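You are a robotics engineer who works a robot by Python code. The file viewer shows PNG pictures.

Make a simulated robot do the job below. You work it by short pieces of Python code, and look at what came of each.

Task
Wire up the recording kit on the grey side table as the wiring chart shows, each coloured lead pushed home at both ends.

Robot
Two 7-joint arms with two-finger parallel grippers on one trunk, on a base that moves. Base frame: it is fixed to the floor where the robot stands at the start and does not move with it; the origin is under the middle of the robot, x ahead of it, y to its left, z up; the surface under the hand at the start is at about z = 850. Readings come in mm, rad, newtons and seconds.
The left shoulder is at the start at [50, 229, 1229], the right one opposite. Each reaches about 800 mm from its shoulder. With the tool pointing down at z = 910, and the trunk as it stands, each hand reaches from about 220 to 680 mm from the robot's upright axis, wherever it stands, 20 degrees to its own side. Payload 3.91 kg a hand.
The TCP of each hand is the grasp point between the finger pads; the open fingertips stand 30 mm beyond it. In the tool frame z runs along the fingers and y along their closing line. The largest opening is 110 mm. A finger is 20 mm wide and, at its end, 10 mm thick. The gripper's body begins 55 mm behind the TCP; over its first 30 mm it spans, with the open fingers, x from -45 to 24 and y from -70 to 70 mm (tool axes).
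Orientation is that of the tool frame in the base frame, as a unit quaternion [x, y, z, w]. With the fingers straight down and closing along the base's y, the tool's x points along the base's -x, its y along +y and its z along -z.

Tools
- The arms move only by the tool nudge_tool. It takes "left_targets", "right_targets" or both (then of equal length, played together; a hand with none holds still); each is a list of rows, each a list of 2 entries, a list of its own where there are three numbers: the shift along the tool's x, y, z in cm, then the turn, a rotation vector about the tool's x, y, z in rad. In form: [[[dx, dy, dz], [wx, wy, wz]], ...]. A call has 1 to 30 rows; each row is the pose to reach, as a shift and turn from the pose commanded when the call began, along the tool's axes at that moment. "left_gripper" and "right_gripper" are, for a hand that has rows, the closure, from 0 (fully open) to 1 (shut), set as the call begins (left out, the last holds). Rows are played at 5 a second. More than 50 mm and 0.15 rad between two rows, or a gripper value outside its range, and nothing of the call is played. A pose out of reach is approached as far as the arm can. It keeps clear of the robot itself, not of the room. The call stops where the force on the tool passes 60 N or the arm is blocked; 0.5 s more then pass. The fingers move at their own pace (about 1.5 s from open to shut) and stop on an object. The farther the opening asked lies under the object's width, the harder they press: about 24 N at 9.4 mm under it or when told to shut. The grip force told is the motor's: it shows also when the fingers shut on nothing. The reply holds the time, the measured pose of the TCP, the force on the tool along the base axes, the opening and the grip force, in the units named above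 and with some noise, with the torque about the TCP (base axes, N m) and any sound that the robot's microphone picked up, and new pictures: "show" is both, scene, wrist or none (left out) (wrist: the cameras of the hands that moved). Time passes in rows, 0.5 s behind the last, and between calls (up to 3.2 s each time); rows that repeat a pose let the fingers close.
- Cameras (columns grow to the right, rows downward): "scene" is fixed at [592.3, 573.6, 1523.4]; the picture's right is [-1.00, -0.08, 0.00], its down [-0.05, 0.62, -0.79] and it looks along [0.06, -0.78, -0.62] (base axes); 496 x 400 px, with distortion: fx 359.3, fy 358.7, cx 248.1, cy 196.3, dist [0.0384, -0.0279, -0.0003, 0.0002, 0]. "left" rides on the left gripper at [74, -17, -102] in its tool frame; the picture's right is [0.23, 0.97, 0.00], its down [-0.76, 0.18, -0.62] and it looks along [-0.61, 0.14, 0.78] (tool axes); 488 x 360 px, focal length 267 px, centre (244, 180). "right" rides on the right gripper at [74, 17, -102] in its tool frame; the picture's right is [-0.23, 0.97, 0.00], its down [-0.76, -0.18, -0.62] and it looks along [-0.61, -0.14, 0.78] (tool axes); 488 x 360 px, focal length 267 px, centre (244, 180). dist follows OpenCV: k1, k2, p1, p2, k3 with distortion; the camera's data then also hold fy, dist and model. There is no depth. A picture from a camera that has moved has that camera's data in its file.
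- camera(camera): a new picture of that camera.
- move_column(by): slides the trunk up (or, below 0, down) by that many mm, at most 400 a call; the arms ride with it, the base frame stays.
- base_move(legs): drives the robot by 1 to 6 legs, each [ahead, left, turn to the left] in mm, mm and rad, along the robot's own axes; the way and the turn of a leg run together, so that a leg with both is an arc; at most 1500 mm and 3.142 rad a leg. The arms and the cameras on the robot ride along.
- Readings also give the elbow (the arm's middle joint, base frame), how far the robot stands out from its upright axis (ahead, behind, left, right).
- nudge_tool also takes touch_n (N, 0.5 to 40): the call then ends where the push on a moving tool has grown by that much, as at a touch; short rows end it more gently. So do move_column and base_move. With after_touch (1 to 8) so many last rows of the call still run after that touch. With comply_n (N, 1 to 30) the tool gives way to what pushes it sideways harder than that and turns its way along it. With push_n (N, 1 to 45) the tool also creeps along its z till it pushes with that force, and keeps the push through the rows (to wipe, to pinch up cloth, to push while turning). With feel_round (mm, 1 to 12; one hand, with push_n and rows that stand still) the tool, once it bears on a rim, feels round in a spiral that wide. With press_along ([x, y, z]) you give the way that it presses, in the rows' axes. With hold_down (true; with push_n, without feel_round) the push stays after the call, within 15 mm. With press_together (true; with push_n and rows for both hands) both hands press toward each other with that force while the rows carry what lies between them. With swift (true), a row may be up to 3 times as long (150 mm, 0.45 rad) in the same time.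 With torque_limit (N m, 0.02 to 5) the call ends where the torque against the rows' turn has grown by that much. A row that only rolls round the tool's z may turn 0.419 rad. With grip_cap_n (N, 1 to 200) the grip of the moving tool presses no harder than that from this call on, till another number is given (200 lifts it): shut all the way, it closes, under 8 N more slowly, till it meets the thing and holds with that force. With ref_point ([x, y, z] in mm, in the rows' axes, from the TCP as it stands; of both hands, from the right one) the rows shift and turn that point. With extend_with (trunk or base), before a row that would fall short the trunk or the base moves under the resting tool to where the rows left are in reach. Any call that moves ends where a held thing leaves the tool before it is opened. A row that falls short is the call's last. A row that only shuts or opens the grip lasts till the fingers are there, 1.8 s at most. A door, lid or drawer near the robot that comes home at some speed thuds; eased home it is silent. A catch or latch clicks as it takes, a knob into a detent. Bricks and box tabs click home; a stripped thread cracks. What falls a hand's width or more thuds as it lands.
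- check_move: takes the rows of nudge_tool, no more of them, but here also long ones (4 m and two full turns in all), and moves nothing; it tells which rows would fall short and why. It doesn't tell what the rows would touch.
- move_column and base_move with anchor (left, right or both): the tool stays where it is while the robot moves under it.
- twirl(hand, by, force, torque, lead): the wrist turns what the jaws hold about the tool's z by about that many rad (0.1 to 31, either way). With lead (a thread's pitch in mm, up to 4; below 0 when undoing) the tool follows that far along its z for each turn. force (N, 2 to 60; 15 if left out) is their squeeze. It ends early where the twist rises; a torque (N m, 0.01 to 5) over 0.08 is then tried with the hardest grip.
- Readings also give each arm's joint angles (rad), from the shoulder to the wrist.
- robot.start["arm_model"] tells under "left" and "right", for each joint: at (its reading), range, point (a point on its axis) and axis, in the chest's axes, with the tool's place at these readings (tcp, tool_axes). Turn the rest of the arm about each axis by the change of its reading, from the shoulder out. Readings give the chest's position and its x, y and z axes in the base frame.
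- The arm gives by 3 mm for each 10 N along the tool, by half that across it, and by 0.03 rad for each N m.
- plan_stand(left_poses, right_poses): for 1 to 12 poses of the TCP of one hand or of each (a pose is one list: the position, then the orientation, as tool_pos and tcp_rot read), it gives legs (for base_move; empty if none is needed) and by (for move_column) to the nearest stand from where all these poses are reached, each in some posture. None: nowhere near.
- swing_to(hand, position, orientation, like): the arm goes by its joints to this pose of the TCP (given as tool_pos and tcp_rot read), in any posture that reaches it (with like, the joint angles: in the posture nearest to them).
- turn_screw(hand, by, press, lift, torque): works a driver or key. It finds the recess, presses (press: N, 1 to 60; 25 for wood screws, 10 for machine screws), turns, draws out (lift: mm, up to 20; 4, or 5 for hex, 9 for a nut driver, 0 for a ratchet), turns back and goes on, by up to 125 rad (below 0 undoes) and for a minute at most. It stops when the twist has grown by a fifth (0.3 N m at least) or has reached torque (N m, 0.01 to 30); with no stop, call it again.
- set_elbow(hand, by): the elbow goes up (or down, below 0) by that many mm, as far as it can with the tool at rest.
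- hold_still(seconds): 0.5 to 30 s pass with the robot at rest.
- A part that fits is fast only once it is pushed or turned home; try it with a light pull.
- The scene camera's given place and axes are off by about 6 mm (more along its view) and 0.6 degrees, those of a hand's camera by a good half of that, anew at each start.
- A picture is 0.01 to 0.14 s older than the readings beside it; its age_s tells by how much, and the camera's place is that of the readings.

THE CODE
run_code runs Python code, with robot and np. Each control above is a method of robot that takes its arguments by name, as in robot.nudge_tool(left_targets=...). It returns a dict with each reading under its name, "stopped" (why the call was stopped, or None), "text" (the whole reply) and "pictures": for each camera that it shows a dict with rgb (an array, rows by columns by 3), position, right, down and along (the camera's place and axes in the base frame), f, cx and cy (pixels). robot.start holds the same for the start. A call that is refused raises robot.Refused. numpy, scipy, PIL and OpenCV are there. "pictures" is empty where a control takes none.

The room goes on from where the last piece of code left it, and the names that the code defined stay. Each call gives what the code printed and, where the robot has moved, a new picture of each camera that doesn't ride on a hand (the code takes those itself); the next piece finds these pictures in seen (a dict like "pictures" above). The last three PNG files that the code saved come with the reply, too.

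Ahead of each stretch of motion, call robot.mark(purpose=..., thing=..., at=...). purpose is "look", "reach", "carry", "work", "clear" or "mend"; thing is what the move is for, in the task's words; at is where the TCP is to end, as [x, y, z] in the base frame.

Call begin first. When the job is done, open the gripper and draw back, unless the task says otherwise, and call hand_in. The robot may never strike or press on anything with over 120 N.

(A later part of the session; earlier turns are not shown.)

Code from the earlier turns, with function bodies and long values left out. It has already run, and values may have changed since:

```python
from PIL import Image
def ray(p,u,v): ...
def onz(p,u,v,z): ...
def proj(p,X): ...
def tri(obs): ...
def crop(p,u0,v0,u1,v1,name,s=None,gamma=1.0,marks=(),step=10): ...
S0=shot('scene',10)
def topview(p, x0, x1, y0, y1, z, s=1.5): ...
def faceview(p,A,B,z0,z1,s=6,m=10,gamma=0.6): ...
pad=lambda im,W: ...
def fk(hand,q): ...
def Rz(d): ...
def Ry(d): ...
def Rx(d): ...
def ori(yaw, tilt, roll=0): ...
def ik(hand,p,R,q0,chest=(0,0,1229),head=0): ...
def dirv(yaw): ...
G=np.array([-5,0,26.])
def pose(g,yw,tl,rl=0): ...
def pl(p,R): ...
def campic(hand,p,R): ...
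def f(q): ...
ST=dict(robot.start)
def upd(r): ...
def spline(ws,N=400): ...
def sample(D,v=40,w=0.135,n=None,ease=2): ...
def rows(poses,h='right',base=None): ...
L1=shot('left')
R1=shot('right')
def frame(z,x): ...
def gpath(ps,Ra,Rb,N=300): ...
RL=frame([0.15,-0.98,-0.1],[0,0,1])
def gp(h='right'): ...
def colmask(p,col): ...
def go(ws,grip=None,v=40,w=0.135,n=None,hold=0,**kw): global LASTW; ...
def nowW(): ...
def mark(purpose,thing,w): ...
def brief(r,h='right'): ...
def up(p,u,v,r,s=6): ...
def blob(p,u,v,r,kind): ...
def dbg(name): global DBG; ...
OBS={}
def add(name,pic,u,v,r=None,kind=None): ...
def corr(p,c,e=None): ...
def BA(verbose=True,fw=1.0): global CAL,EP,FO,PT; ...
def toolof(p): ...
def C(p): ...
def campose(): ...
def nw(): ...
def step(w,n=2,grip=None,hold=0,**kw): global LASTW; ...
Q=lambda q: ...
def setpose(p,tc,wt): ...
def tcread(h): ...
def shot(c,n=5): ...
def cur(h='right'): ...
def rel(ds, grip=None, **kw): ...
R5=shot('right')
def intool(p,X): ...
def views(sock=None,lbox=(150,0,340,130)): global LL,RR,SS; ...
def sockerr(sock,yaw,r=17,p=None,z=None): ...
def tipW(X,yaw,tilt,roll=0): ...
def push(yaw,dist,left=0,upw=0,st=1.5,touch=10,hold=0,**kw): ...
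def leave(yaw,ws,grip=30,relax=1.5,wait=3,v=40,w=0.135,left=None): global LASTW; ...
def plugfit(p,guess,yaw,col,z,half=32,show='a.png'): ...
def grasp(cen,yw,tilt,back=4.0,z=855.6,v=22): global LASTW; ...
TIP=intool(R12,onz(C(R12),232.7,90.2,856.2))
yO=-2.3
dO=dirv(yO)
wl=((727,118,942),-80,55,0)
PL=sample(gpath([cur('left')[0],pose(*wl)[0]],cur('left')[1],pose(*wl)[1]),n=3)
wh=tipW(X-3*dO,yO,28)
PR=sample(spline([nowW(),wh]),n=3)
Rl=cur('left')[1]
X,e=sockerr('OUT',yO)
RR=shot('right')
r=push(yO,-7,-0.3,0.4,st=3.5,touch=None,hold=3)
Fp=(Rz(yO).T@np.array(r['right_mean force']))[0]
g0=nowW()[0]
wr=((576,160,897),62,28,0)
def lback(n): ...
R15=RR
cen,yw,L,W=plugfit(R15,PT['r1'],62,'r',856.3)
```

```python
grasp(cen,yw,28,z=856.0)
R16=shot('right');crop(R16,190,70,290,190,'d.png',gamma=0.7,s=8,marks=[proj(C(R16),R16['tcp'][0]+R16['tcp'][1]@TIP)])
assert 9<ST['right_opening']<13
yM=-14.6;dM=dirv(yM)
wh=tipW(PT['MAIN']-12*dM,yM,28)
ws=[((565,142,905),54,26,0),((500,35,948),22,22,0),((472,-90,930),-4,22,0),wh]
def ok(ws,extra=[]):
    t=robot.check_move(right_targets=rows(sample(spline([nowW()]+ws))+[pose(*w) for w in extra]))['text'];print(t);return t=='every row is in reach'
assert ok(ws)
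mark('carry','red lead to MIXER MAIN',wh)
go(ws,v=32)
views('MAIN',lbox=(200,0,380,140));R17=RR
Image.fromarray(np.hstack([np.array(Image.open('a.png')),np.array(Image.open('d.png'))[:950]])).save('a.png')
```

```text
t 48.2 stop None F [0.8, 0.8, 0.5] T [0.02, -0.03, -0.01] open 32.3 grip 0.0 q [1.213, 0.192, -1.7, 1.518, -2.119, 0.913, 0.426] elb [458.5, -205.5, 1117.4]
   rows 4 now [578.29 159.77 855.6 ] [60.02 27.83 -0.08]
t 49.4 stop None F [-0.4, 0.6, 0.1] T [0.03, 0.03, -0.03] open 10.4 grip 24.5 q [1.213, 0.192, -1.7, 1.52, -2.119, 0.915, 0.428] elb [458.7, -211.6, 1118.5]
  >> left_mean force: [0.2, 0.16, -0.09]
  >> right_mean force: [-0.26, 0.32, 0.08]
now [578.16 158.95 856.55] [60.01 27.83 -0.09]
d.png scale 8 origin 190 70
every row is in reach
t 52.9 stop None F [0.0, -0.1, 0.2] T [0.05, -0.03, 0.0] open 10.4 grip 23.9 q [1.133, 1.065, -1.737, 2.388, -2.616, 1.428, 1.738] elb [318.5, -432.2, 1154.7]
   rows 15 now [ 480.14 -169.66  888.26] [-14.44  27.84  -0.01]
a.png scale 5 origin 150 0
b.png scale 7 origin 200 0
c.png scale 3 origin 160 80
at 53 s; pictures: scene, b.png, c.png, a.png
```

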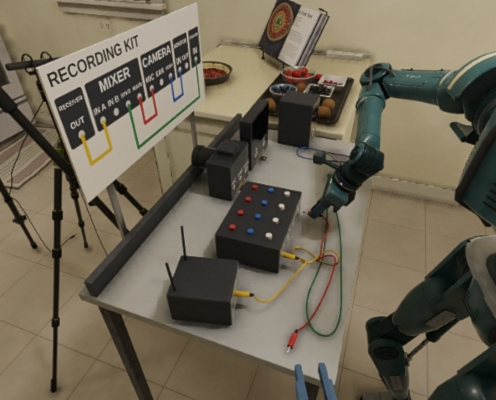

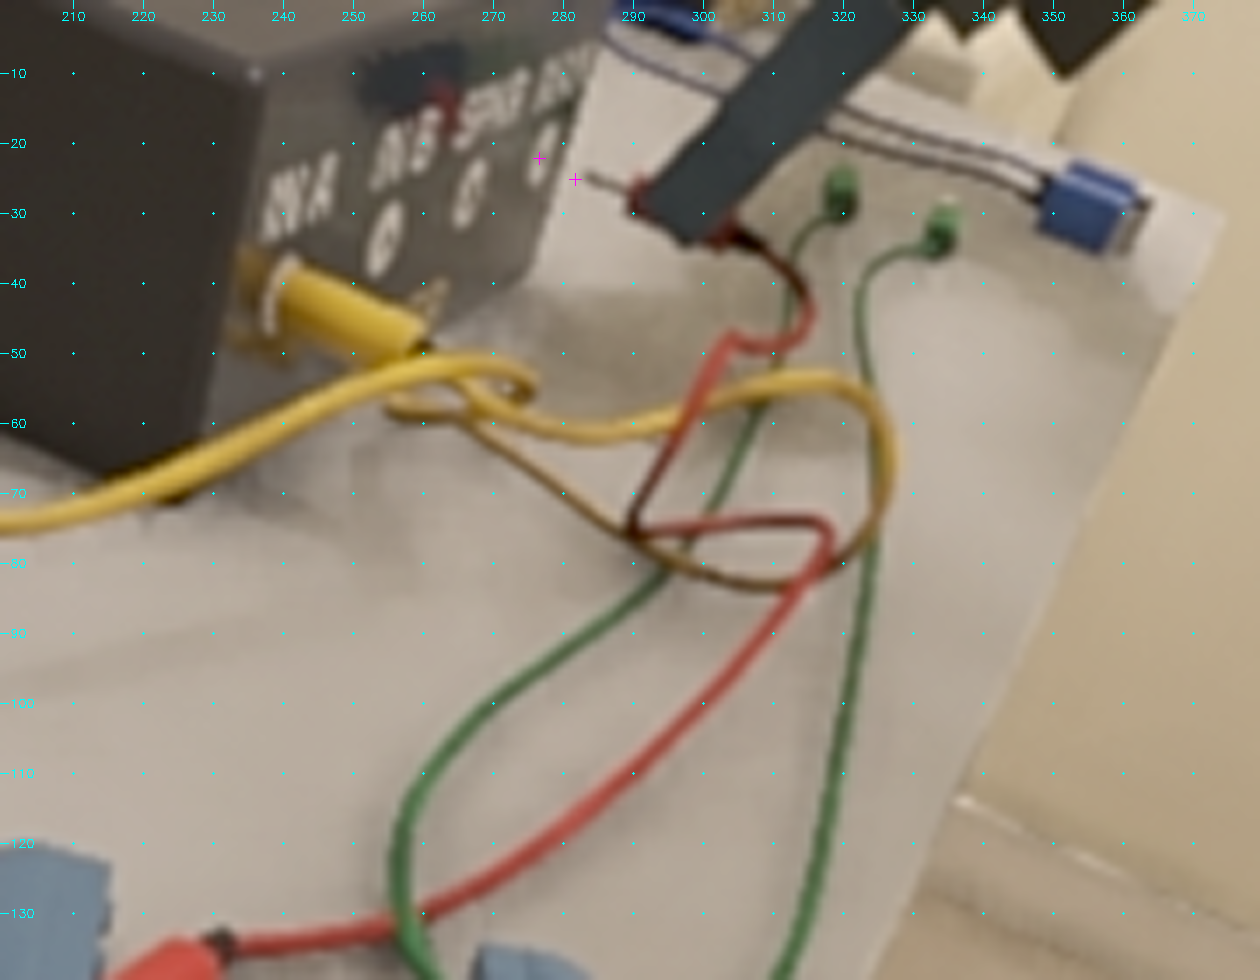

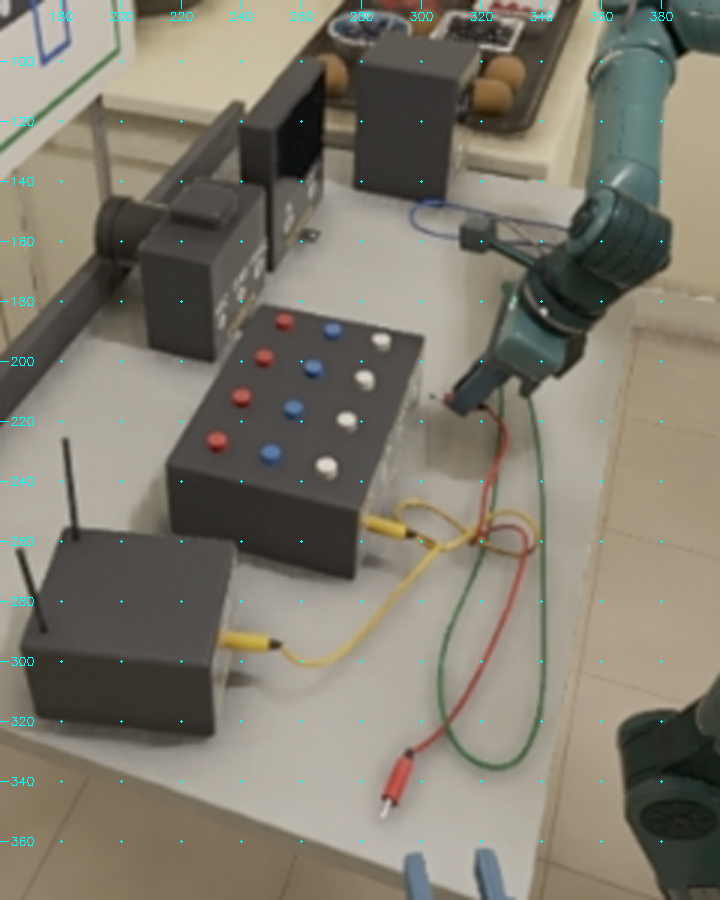

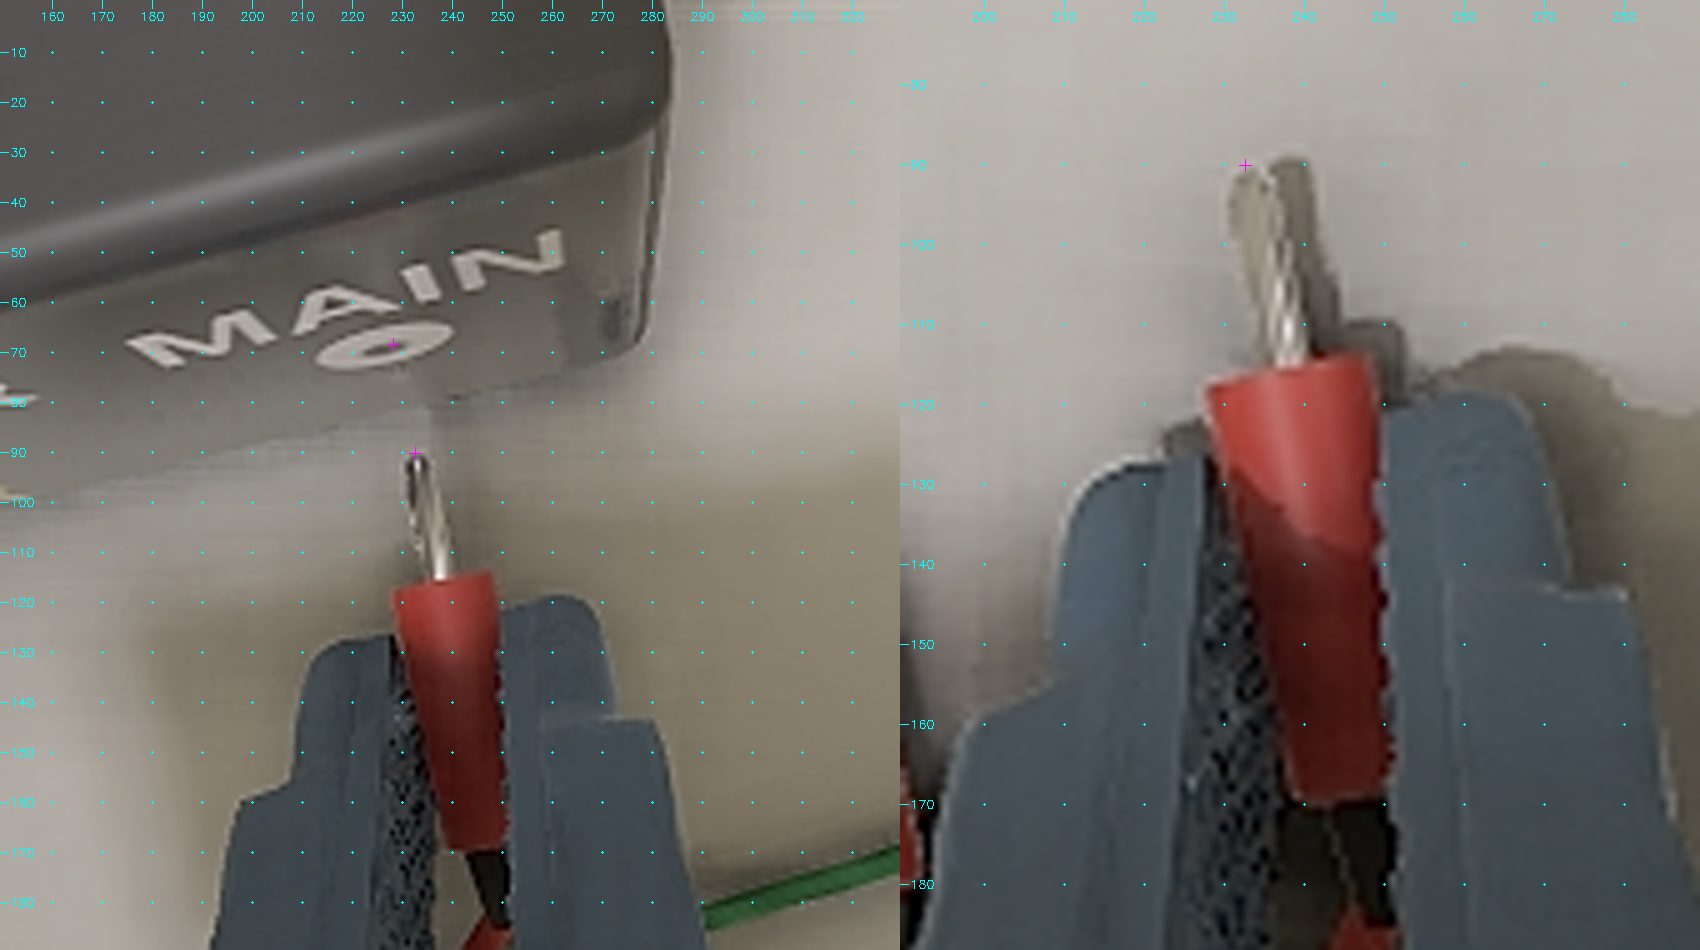

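```python
a,b=onz(C(R17),152,99.5,850.2),onz(C(R17),274,70.3,850.2);print('mixer yaw',np.degrees(np.arctan2((b-a)[0],-(b-a)[1])))
X,e=sockerr('MAIN',yM);assert np.linalg.norm(X-PT['MAIN'])<3
mark('work','red lead into MIXER MAIN',tipW(X+14*dM,yM,28))
r=push(yM,e[0]+6,e[1],1.2,st=2.5,touch=6)
if r['stopped'] is None:
    r=push(yM,15,0,-0.7,st=3,touch=22,hold=3)
RR=shot('right');crop(RR,190,70,290,150,'a.png',gamma=.7,s=9)
```

```text
mixer yaw -14.564972146095876
socket px [226.25  68.65] at [ 523.36 -180.22  889.83] ahead,left,up [11.36  0.91  1.58]
t 54.9 stop None F [-1.9, 0.1, -0.9] T [0.0, 0.07, -0.08] open 10.4 grip 23.8 q [1.147, 1.061, -1.716, 2.344, -2.576, 1.403, 1.702] elb [321.3, -431.6, 1160.1]
now [ 494.07 -171.77  890.52] [-14.52  27.63   0.04]
   moved [13.78  1.83  2.5 ] F(ahead,left,up) [-1.86 -0.38 -0.9 ]
t 56.6 stop None F [-10.6, 2.0, 0.8] T [0.04, 0.25, -0.07] open 10.3 grip 23.8 q [1.159, 1.058, -1.7, 2.302, -2.536, 1.377, 1.663] elb [322.1, -430.3, 1161.0]
  >> left_mean force: [0.15, 0.23, 0.36]
  >> right_mean force: [-10.63, 1.29, 1.03]
  >> heard: snap
now [ 505.57 -174.82  889.59] [-14.41  27.07  -0.07]
   moved [12.98 -0.24 -2.1 ] F(ahead,left,up) [-10.61  -1.43   1.03]
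a.png scale 9 origin 190 70
at 57 s; pictures: scene, a.png
```

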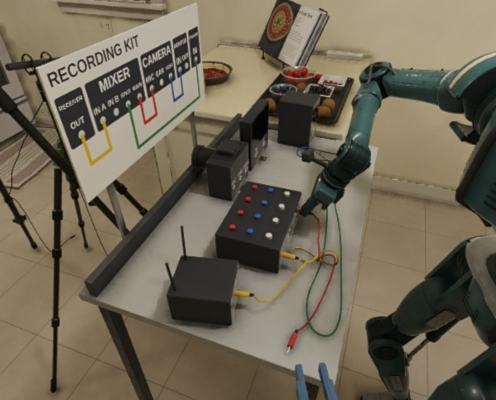

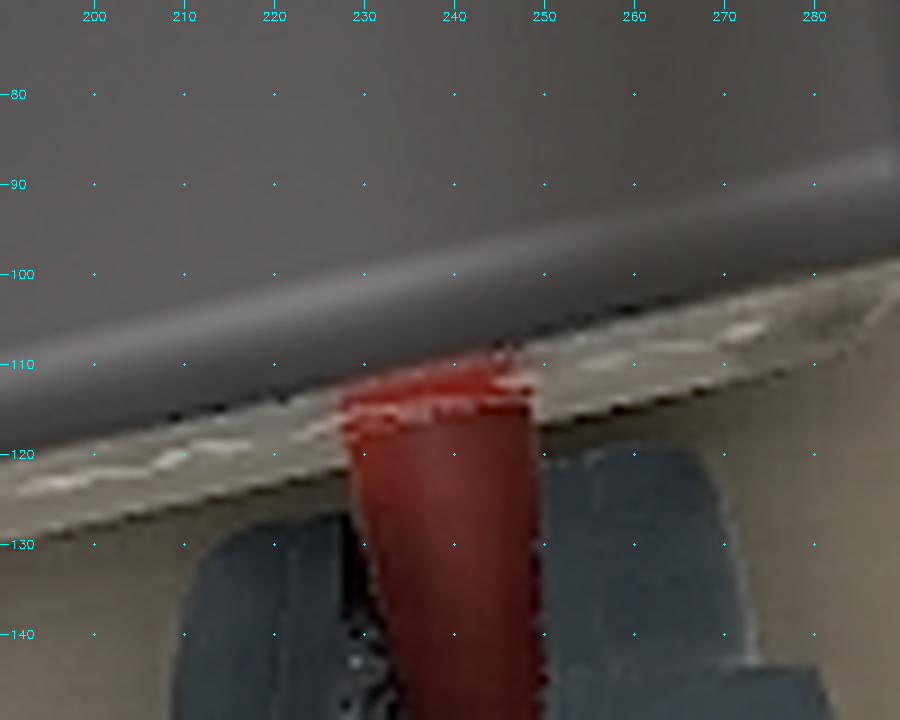

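```python
r=push(yM,-6.8,-0.2,0.4,st=3.5,touch=None,hold=3)
SS=shot('scene',10);LL=shot('left')
for k in ['kr1','kr3','kr4','kb1','kb4']:
    print(k,onz(C(SS),*blob(SS,*OBS[(k,'S0')],6,k[1]),PT[k][2])-onz(C(S0),*OBS[(k,'S0')],PT[k][2]))
DBG=[]
print([onz(C(R1),*uv,z) for uv,z in [((308.5,107),850),((295.5,183),850),((304,207),933)]],onz(C(L1),42.5,87,933))
cen,yw,L,W=plugfit(SS,PT['r2'],66,'r',856.3,half=45)
yC=np.degrees(np.arctan2((PT['VID']-PT['MIC'])[0],-(PT['VID']-PT['MIC'])[1]));print('cam yaw',yC,PT['MIC'],PT['VID'])
crop(R1,270,90,350,220,'b.png',gamma=.7)
```

```text
t 57.7 stop None F [1.9, -1.4, -0.1] T [-0.01, -0.02, -0.01] open 10.4 grip 24.1 q [1.15, 1.058, -1.702, 2.314, -2.566, 1.386, 1.677] elb [324.6, -429.2, 1152.7]
  >> left_mean force: [0.19, 0.15, -0.12]
  >> right_mean force: [1.69, -1.54, -0.39]
now [ 505.24 -175.22  889.35] [-14.5   27.91  -0.04]
   moved [-0.44  0.09 -0.2 ] F(ahead,left,up) [ 2.02 -1.06 -0.39]
kr1 [ 1.81 -0.44  0.  ]
kr3 [ 0.67 -0.52  0.  ]
kr4 [-0.   -0.08  0.  ]
kb1 [ 1.47 -0.79  0.  ]
kb4 [0.03 0.5  0.  ]
[array([ 521.02, -209.67,  850.  ]), array([ 680.09, -249.14,  850.  ]), array([ 669.1 , -245.93,  933.  ])] [ 665.42 -244.21  933.  ]
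plug [540.17 177.67 856.3 ] yaw 68.6 L,W 36.25790975386353 13.309506632408125
cam yaw -15.558868968482031 [ 711.31 -273.9   888.04] [ 684.43 -370.45  887.88]
b.png scale 8 origin 270 90
at 58 s; pictures: scene, a.png, b.png
```

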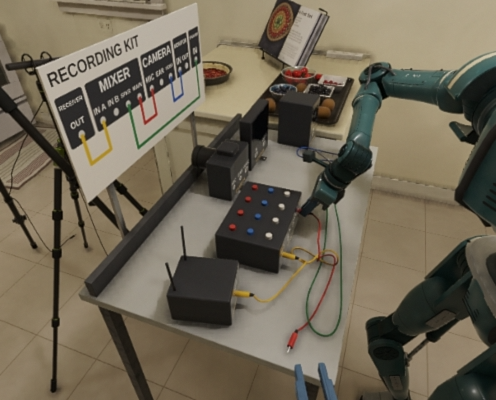

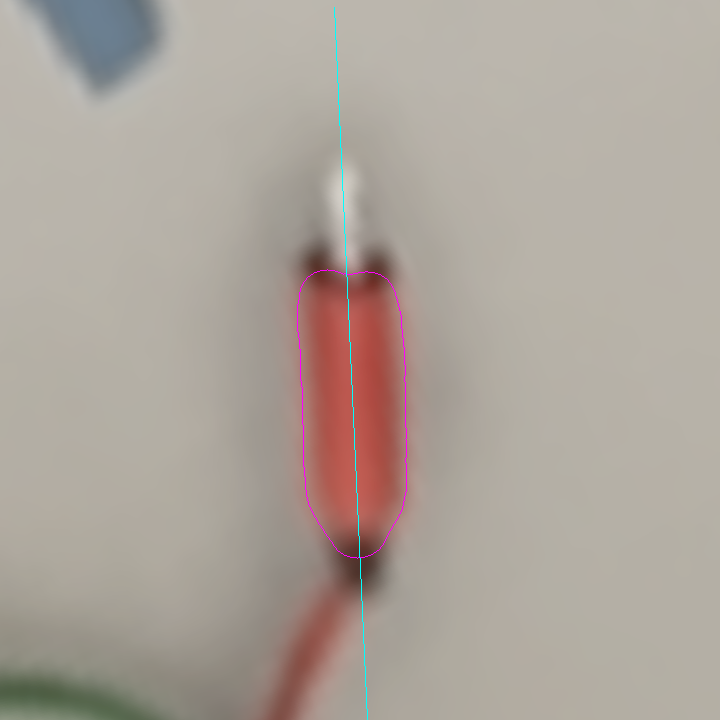

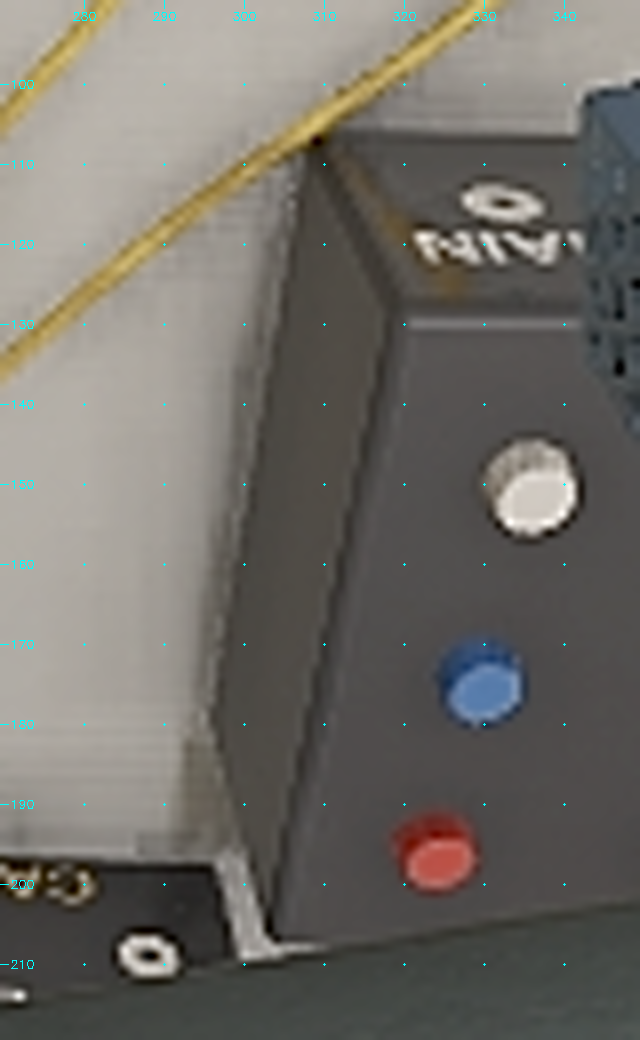

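```python
def boxpts(x,y,z,st=4):
    g=[np.linspace(a,b,max(2,int(abs(b-a)/st)+1)) for a,b in (x,y,z)];return np.stack(np.meshgrid(*g),-1).reshape(-1,3)
def handpts(op):
    h=op/2;P_={}
    for s in (1,-1):
        P_['tip%d'%s]=boxpts((-10,10),(s*h,s*(h+11)),(8,30),2.5);P_['fin%d'%s]=boxpts((-10,12),(s*h,s*(h+16)),(-42,10),3);P_['car%d'%s]=boxpts((-14,14),(s*h,s*(h+22)),(-58,-40))
    P_['rail']=boxpts((-26,26),(-67,67),(-72,-55),6);P_['body']=boxpts((-30,30),(-67,67),(-110,-72),8);P_['box']=boxpts((-47,-28),(-35,35),(-112,-68),6)
    P_['wrist']=boxpts((-40,40),(-40,40),(-230,-110),12);P_['cam']=boxpts((64,102),(0,38),(-132,-94),8);return P_
# obstacle: front-right corner, yaw, depth, width, top
OB={'mixer':((515.5,-208.5),-14.4,160,224,935),'knobs':((532,-191),-14.4,120,184,945),'camera':((677.5,-394.5),-15.7,80,148,972),'finder':((700,-365),-15.7,55,70,990),
    'monitor':((667,-420),-15.8,35,180,1028),'speaker':((467,-590),-15,120,110,1020),'receiver':((660,47),-2.3,135,110,935)}
def clear(w,op,top=3):
    p,R=pose(*w) if len(w)==4 else w;out=[]
    for k,X in handpts(op).items():
        X=X@R.T+p;out.append((round(X[:,2].min()-850,1),k,'table'))
        for n,(c,yw,d,wd,tp) in OB.items():
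            Y=(X-[c[0],c[1],0])@Rz(yw);q=np.abs(Y-[d/2,wd/2,850])-[d/2,wd/2,tp-850]
            out.append((round((np.linalg.norm(np.maximum(q,0),axis=1)+np.minimum(q.max(1),0)).min(),1),k,n))
    return [(float(a),b,c) for a,b,c in sorted(out)[:top]]
yC=-15.7;dC=dirv(yC)
for tl in (24,28):
  for rl in (0,10,18,25):
    print(tl,rl,clear((PT['MIC']+[0,0,1.5]-45*dC,yC,tl,rl),11,2),clear((PT['MIC']+[0,0,1.5]-19*dC,yC,tl,rl),22,4))
```

```text
24 0 [(-8.3, 'fin-1', 'mixer'), (-3.1, 'tip-1', 'mixer')] [(0.8, 'tip-1', 'monitor'), (0.8, 'tip1', 'monitor'), (1.4, 'fin-1', 'mixer'), (1.8, 'cam', 'monitor')]
24 10 [(-5.6, 'fin-1', 'mixer'), (-2.8, 'tip-1', 'mixer')] [(-5.7, 'cam', 'monitor'), (0.8, 'tip-1', 'monitor'), (0.8, 'tip1', 'monitor'), (2.7, 'fin-1', 'mixer')]
24 18 [(-4.6, 'cam', 'monitor'), (-3.2, 'fin-1', 'mixer')] [(-11.9, 'cam', 'monitor'), (0.8, 'tip-1', 'monitor'), (0.8, 'tip1', 'monitor'), (3.8, 'tip-1', 'camera')]
24 25 [(-7.0, 'cam', 'monitor'), (-2.8, 'tip-1', 'mixer')] [(-15.6, 'cam', 'monitor'), (0.8, 'tip-1', 'monitor'), (0.8, 'tip1', 'monitor'), (3.8, 'tip-1', 'camera')]
28 0 [(-8.4, 'fin-1', 'mixer'), (-3.2, 'tip-1', 'mixer')] [(-1.3, 'fin-1', 'mixer'), (1.0, 'tip-1', 'monitor'), (1.0, 'tip1', 'monitor'), (4.0, 'tip-1', 'camera')]
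28 10 [(-5.8, 'fin-1', 'mixer'), (-2.9, 'tip-1', 'mixer')] [(-0.4, 'fin-1', 'mixer'), (-0.0, 'cam', 'monitor'), (1.0, 'tip-1', 'monitor'), (1.0, 'tip1', 'monitor')]
28 18 [(-3.4, 'fin-1', 'mixer'), (-2.5, 'tip-1', 'mixer')] [(-5.9, 'cam', 'monitor'), (1.0, 'fin-1', 'mixer'), (1.0, 'tip-1', 'monitor'), (1.0, 'tip1', 'monitor')]
28 25 [(-2.5, 'tip-1', 'mixer'), (-1.1, 'fin-1', 'mixer')] [(-13.8, 'cam', 'monitor'), (1.0, 'tip-1', 'monitor'), (1.0, 'tip1', 'monitor'), (4.0, 'tip-1', 'camera')]
at 58 s; pictures: none, as the robot has not moved
```

```python
OB['monitor']=((618,-594),-15.8,35,180,1028);OB['speaker']=((438,-697),-15,120,110,1020)
def tplane(p,u,v,ax,val):
    o,d=ray(C(p),u,v);o=intool(p,o);d=p['tcp'][1].T@d;return o+d*(val-o[ax])/d[ax]
for uv in [(208,154),(198,160),(189,200),(273,143),(280.5,143),(293,200),(249.5,121),(227,126)]: print(uv,tplane(R5,*uv,0,10))
for tl in (28,33,38):
  for rl in (25,35,42,50):
    print(tl,rl,clear((PT['MIC']+[0,0,1.5]-35*dC,yC,tl,rl),11,2),clear((PT['MIC']+[0,0,1.5]-18*dC,yC,tl,rl),20,5))
```

```text
(208, 154) [ 10.   -14.65   3.83]
(198, 160) [ 10.   -19.21   0.25]
(189, 200) [ 10.   -19.1  -27.68]
(273, 143) [10.   16.68  1.74]
(280.5, 143) [10.   19.99  0.43]
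(293, 200) [ 10.    19.86 -37.65]
(249.5, 121) [10.    6.33 29.49]
(227, 126) [10.   -6.36 29.39]
28 25 [(-0.7, 'fin-1', 'mixer'), (2.5, 'tip-1', 'mixer')] [(3.0, 'tip-1', 'camera'), (3.0, 'tip1', 'camera'), (6.3, 'fin-1', 'mixer'), (10.6, 'fin-1', 'camera'), (10.6, 'fin1', 'camera')]
28 35 [(2.7, 'fin-1', 'mixer'), (4.2, 'tip-1', 'mixer')] [(3.0, 'tip-1', 'camera'), (3.0, 'tip1', 'camera'), (10.6, 'fin-1', 'camera'), (10.6, 'fin1', 'camera'), (11.4, 'fin-1', 'mixer')]
28 42 [(5.3, 'tip-1', 'mixer'), (5.5, 'fin-1', 'mixer')] [(-1.8, 'cam', 'monitor'), (2.2, 'cam', 'camera'), (3.0, 'tip-1', 'camera'), (3.0, 'tip1', 'camera'), (10.6, 'fin-1', 'camera')]
28 50 [(2.9, 'cam', 'monitor'), (6.2, 'cam', 'camera')] [(-9.7, 'cam', 'monitor'), (-0.2, 'cam', 'camera'), (3.0, 'tip-1', 'camera'), (3.0, 'tip1', 'camera'), (10.6, 'fin-1', 'camera')]
33 25 [(-1.4, 'fin-1', 'mixer'), (1.9, 'tip-1', 'mixer')] [(3.3, 'tip-1', 'camera'), (3.3, 'tip1', 'camera'), (3.8, 'fin-1', 'mixer'), (12.5, 'fin-1', 'camera'), (12.5, 'fin1', 'camera')]
33 35 [(2.1, 'fin-1', 'mixer'), (3.7, 'tip-1', 'mixer')] [(3.3, 'tip-1', 'camera'), (3.3, 'tip1', 'camera'), (9.0, 'fin-1', 'mixer'), (12.5, 'fin-1', 'camera'), (12.5, 'fin1', 'camera')]
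33 42 [(4.7, 'fin-1', 'mixer'), (4.7, 'tip-1', 'mixer')] [(3.3, 'tip-1', 'camera'), (3.3, 'tip1', 'camera'), (6.9, 'cam', 'monitor'), (8.8, 'cam', 'camera'), (12.0, 'fin-1', 'mixer')]
33 50 [(6.0, 'tip-1', 'mixer'), (7.9, 'fin-1', 'mixer')] [(1.1, 'cam', 'monitor'), (3.3, 'tip-1', 'camera'), (3.3, 'tip1', 'camera'), (5.3, 'cam', 'camera'), (12.5, 'fin-1', 'camera')]
38 25 [(-1.9, 'fin-1', 'mixer'), (1.4, 'tip-1', 'mixer')] [(1.7, 'fin-1', 'mixer'), (3.8, 'tip-1', 'camera'), (3.8, 'tip1', 'camera'), (10.9, 'car-1', 'mixer'), (12.3, 'box', 'mixer')]
38 35 [(1.4, 'fin-1', 'mixer'), (3.0, 'tip-1', 'mixer')] [(3.8, 'tip-1', 'camera'), (3.8, 'tip1', 'camera'), (6.8, 'fin-1', 'mixer'), (13.5, 'tip-1', 'mixer'), (14.5, 'fin-1', 'camera')]
38 42 [(3.9, 'fin-1', 'mixer'), (4.2, 'tip-1', 'mixer')] [(3.8, 'tip-1', 'camera'), (3.8, 'tip1', 'camera'), (9.9, 'fin-1', 'mixer'), (14.3, 'tip-1', 'mixer'), (14.5, 'fin-1', 'camera')]
38 50 [(5.7, 'tip-1', 'mixer'), (7.0, 'fin-1', 'mixer')] [(3.8, 'tip-1', 'camera'), (3.8, 'tip1', 'camera'), (7.7, 'cam', 'monitor'), (13.1, 'fin-1', 'mixer'), (13.9, 'cam', 'camera')]
at 58 s; pictures: none, as the robot has not moved
```

```python
def handpts(op):
    h=op/2;P_={}
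    for s in (1,-1):
        P_['tip%d'%s]=boxpts((-10,10),(s*h,s*(h+10.7)),(2,30),2.5);P_['fin%d'%s]=boxpts((-10,12),(s*h,s*(h+15)),(-42,3),3);P_['car%d'%s]=boxpts((-14,14),(s*h,s*(h+22)),(-58,-40))
    P_['rail']=boxpts((-26,26),(-67,67),(-72,-55),6);P_['body']=boxpts((-30,30),(-67,67),(-110,-72),8);P_['box']=boxpts((-47,-28),(-35,35),(-112,-68),6)
    P_['wrist']=boxpts((-40,40),(-40,40),(-230,-110),12);P_['cam']=boxpts((64,102),(0,38),(-132,-94),8);return P_
g0=nowW()[0]
wr=((539,176,893),68,30,0)
mark('reach','red lead, second plug',wr)
leave(yM,[(g0-12*dM+[0,0,42],yM+3,25,0),((490,-20,950),18,23,0),((525,140,930),58,28,0),wr],grip=32,relax=1.0)
R18=shot('right');cen,yw,L,W=plugfit(R18,cen,68,'r',856.3)
assert 28<L<33 and abs(yw-68)<10
grasp(cen,yw,30,z=856.1,back=3.3)
R19=shot('right');crop(R19,190,70,290,190,'d.png',gamma=0.7,s=8,marks=[proj(C(R19),R19['tcp'][0]+R19['tcp'][1]@TIP)])
```

```text
t 61.6 stop None F [0.3, 0.0, -0.6] T [0.02, 0.05, -0.03] open 32.6 grip 0.0 q [1.286, 0.209, -1.712, 1.682, -2.079, 0.916, 0.417] elb [465.4, -212.5, 1140.1]
17 now [537.55 175.31 895.36] [67.9  30.21  0.07]
plug [541.35 177.82 856.3 ] yaw 68.4 L,W 30.998337797131544 11.925152151939736
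t 62.6 stop None F [0.5, 1.6, 1.1] T [0.04, -0.02, -0.04] open 32.4 grip 0.0 q [1.216, 0.197, -1.745, 1.604, -2.122, 0.85, 0.375] elb [459.4, -207.4, 1117.2]
   rows 4 now [539.9  175.78 857.01] [68.46 30.27  0.17]
t 63.8 stop None F [-0.5, -0.8, 3.7] T [0.02, 0.02, 0.0] open 10.4 grip 24.3 q [1.22, 0.194, -1.747, 1.604, -2.122, 0.857, 0.377] elb [459.2, -208.8, 1120.7]
  >> left_mean force: [-0.09, 0.06, 0.11]
  >> right_mean force: [-0.07, -1.21, 3.15]
now [540.04 174.11 856.47] [68.36 29.89 -0.12]
d.png scale 8 origin 190 70
at 64 s; pictures: scene, a.png, d.png
```

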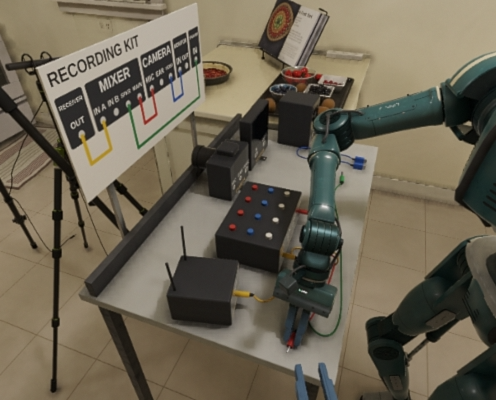

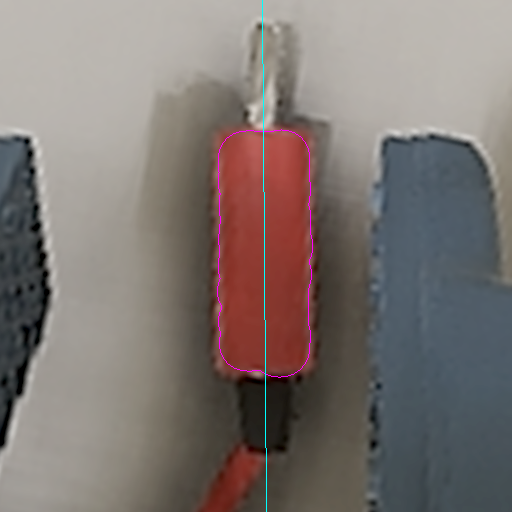

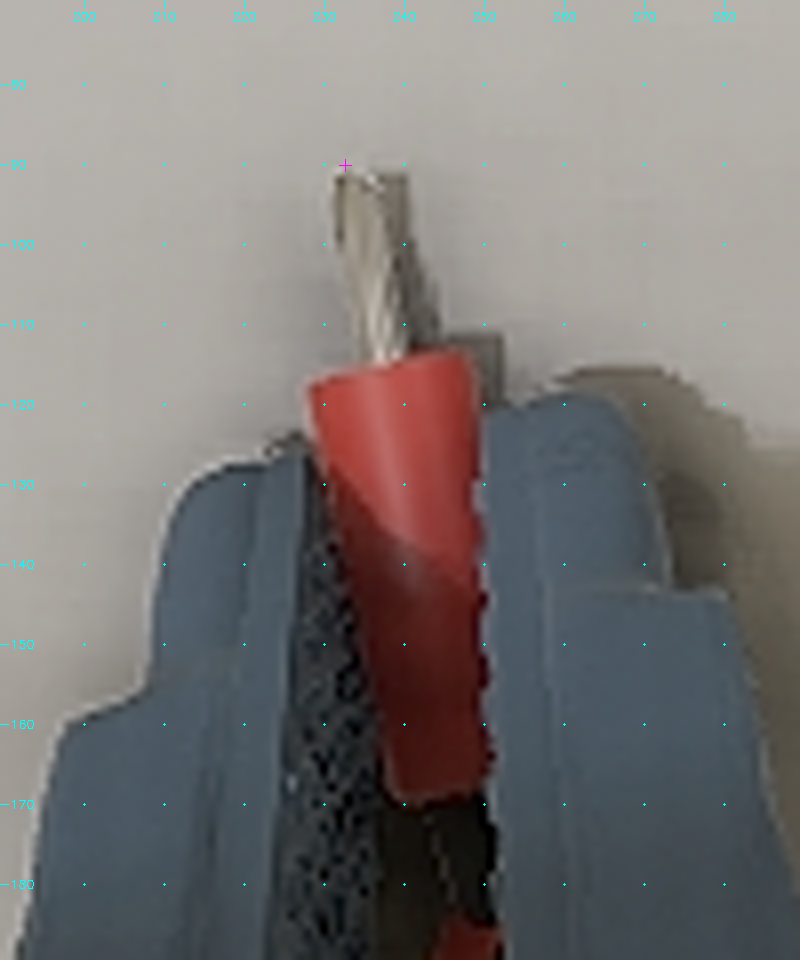

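```python
TIP=intool(R19,onz(C(R19),232.7,89.8,856.3));print(ori(0,30)@(TIP-G))
wh=tipW(PT['MIC']+[0,0,1.5]-14*dC+8*dirv(yC-90),yC,30,36)
ws=[((530,155,900),60,27,0),((480,30,940),26,22,0),((470,-140,935),0,20,4),((505,-275,918),-12,24,18)]
ws2=[((600,-290,900),-15,29,33),wh]
assert ok(ws+ws2,[tipW(PT['MIC']+20*dC,yC,30,36)])
print(min(clear(p,11,1) for p in sample(spline([nowW()]+ws+ws2))[2:]))
mark('carry','red lead to CAMERA MIC',wh)
go(ws,v=28)
views('MIC',lbox=(120,0,400,180))
```

```text
[33.71 -0.2  -0.11]
every row is in reach
[(4.8, 'tip-1', 'mixer')]
t 68.3 stop None F [0.5, 0.0, 0.6] T [-0.04, -0.01, -0.01] open 10.4 grip 23.5 q [1.133, 1.578, -1.6, 2.211, -2.075, 0.712, 1.093] elb [184.9, -482.3, 1220.6]
   rows 20 now [ 505.89 -273.36  915.58] [-12.09  23.78  18.03]
a.png scale 5 origin 150 0
b.png scale 5 origin 120 0
c.png scale 3 origin 160 80
at 69 s; pictures: scene, a.png, b.png, c.png
```

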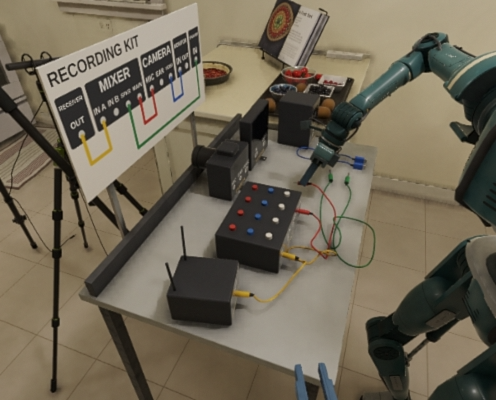

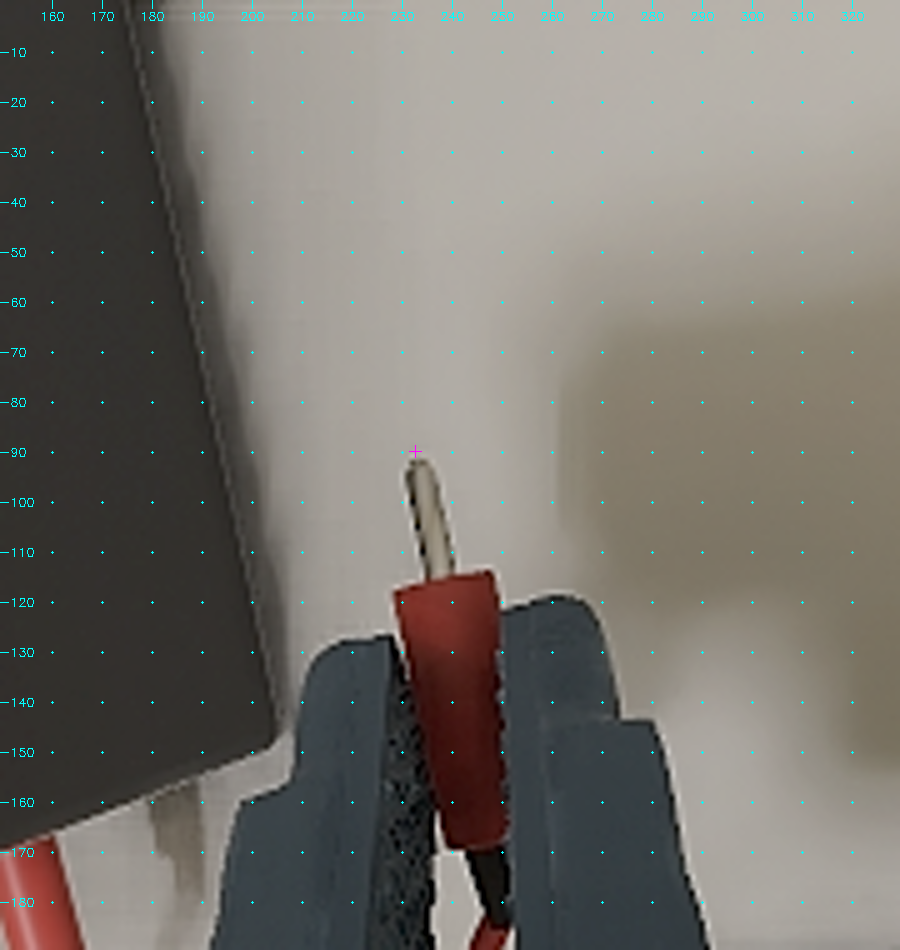

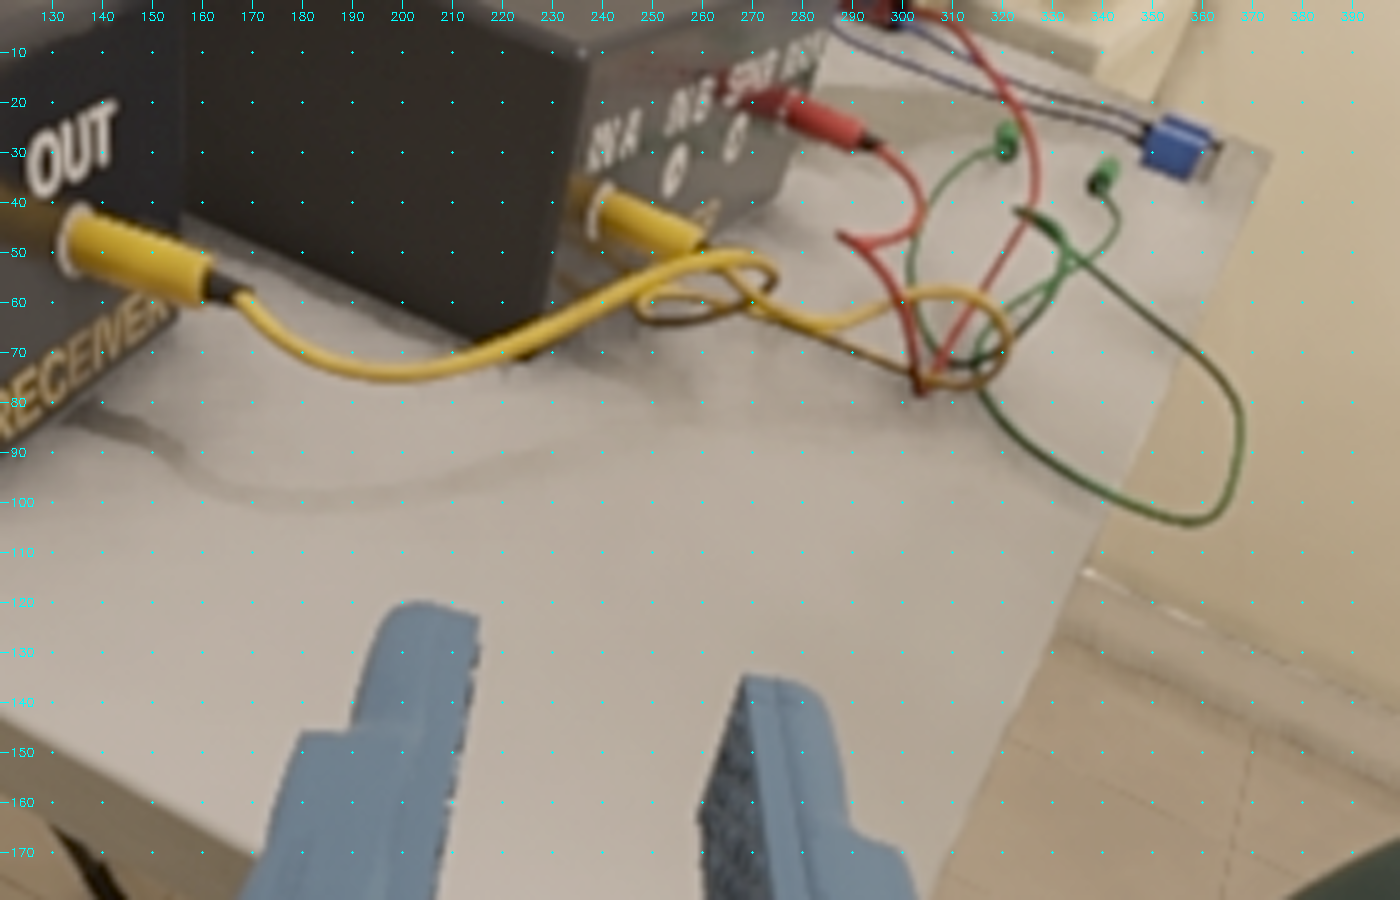

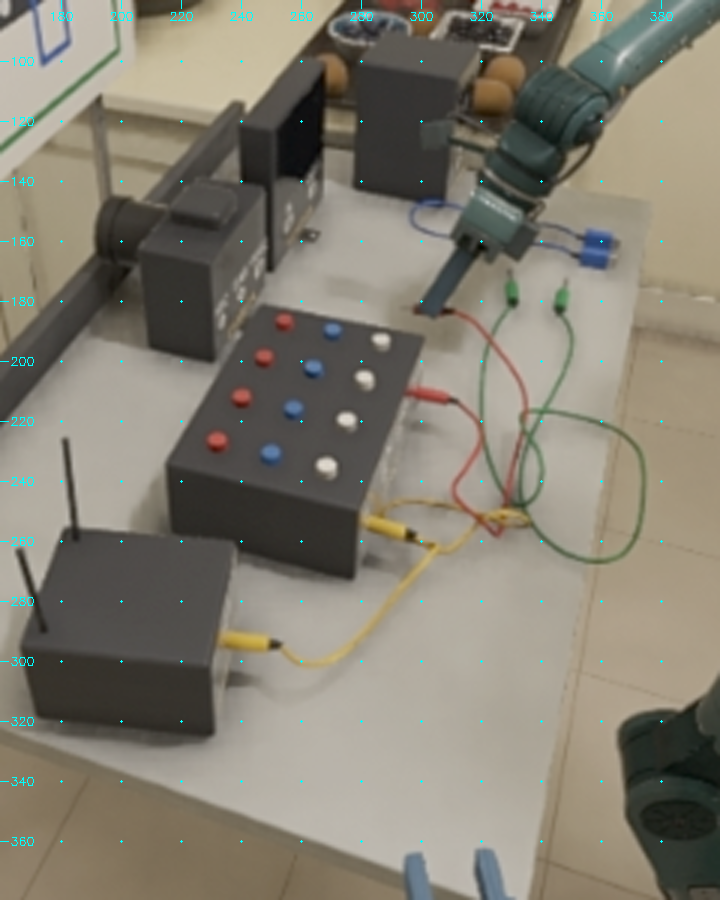

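```python
TIP=intool(R19,onz(C(R19),233,90.5,856.3))
go(ws2,v=20)
views('MIC',lbox=(120,0,400,180));R20=RR
crop(RR,100,0,400,200,'a.png',gamma=0.7,s=5,marks=proj(C(RR),np.array([PT['MIC'],PT['EAR'],RR['tcp'][0]+RR['tcp'][1]@TIP])))
```

```text
t 71.0 stop None F [-2.2, 0.6, -0.3] T [0.01, 0.02, 0.03] open 10.4 grip 24.0 q [1.162, 1.218, -1.646, 1.642, -1.651, 0.333, 0.833] elb [283.4, -453.0, 1176.6]
   rows 10 now [ 663.38 -267.68  891.42] [-15.73  30.04  36.07]
a.png scale 5 origin 150 0
b.png scale 5 origin 120 0
c.png scale 3 origin 160 80
a.png scale 5 origin 100 0
at 71 s; pictures: scene, b.png, c.png, a.png
```

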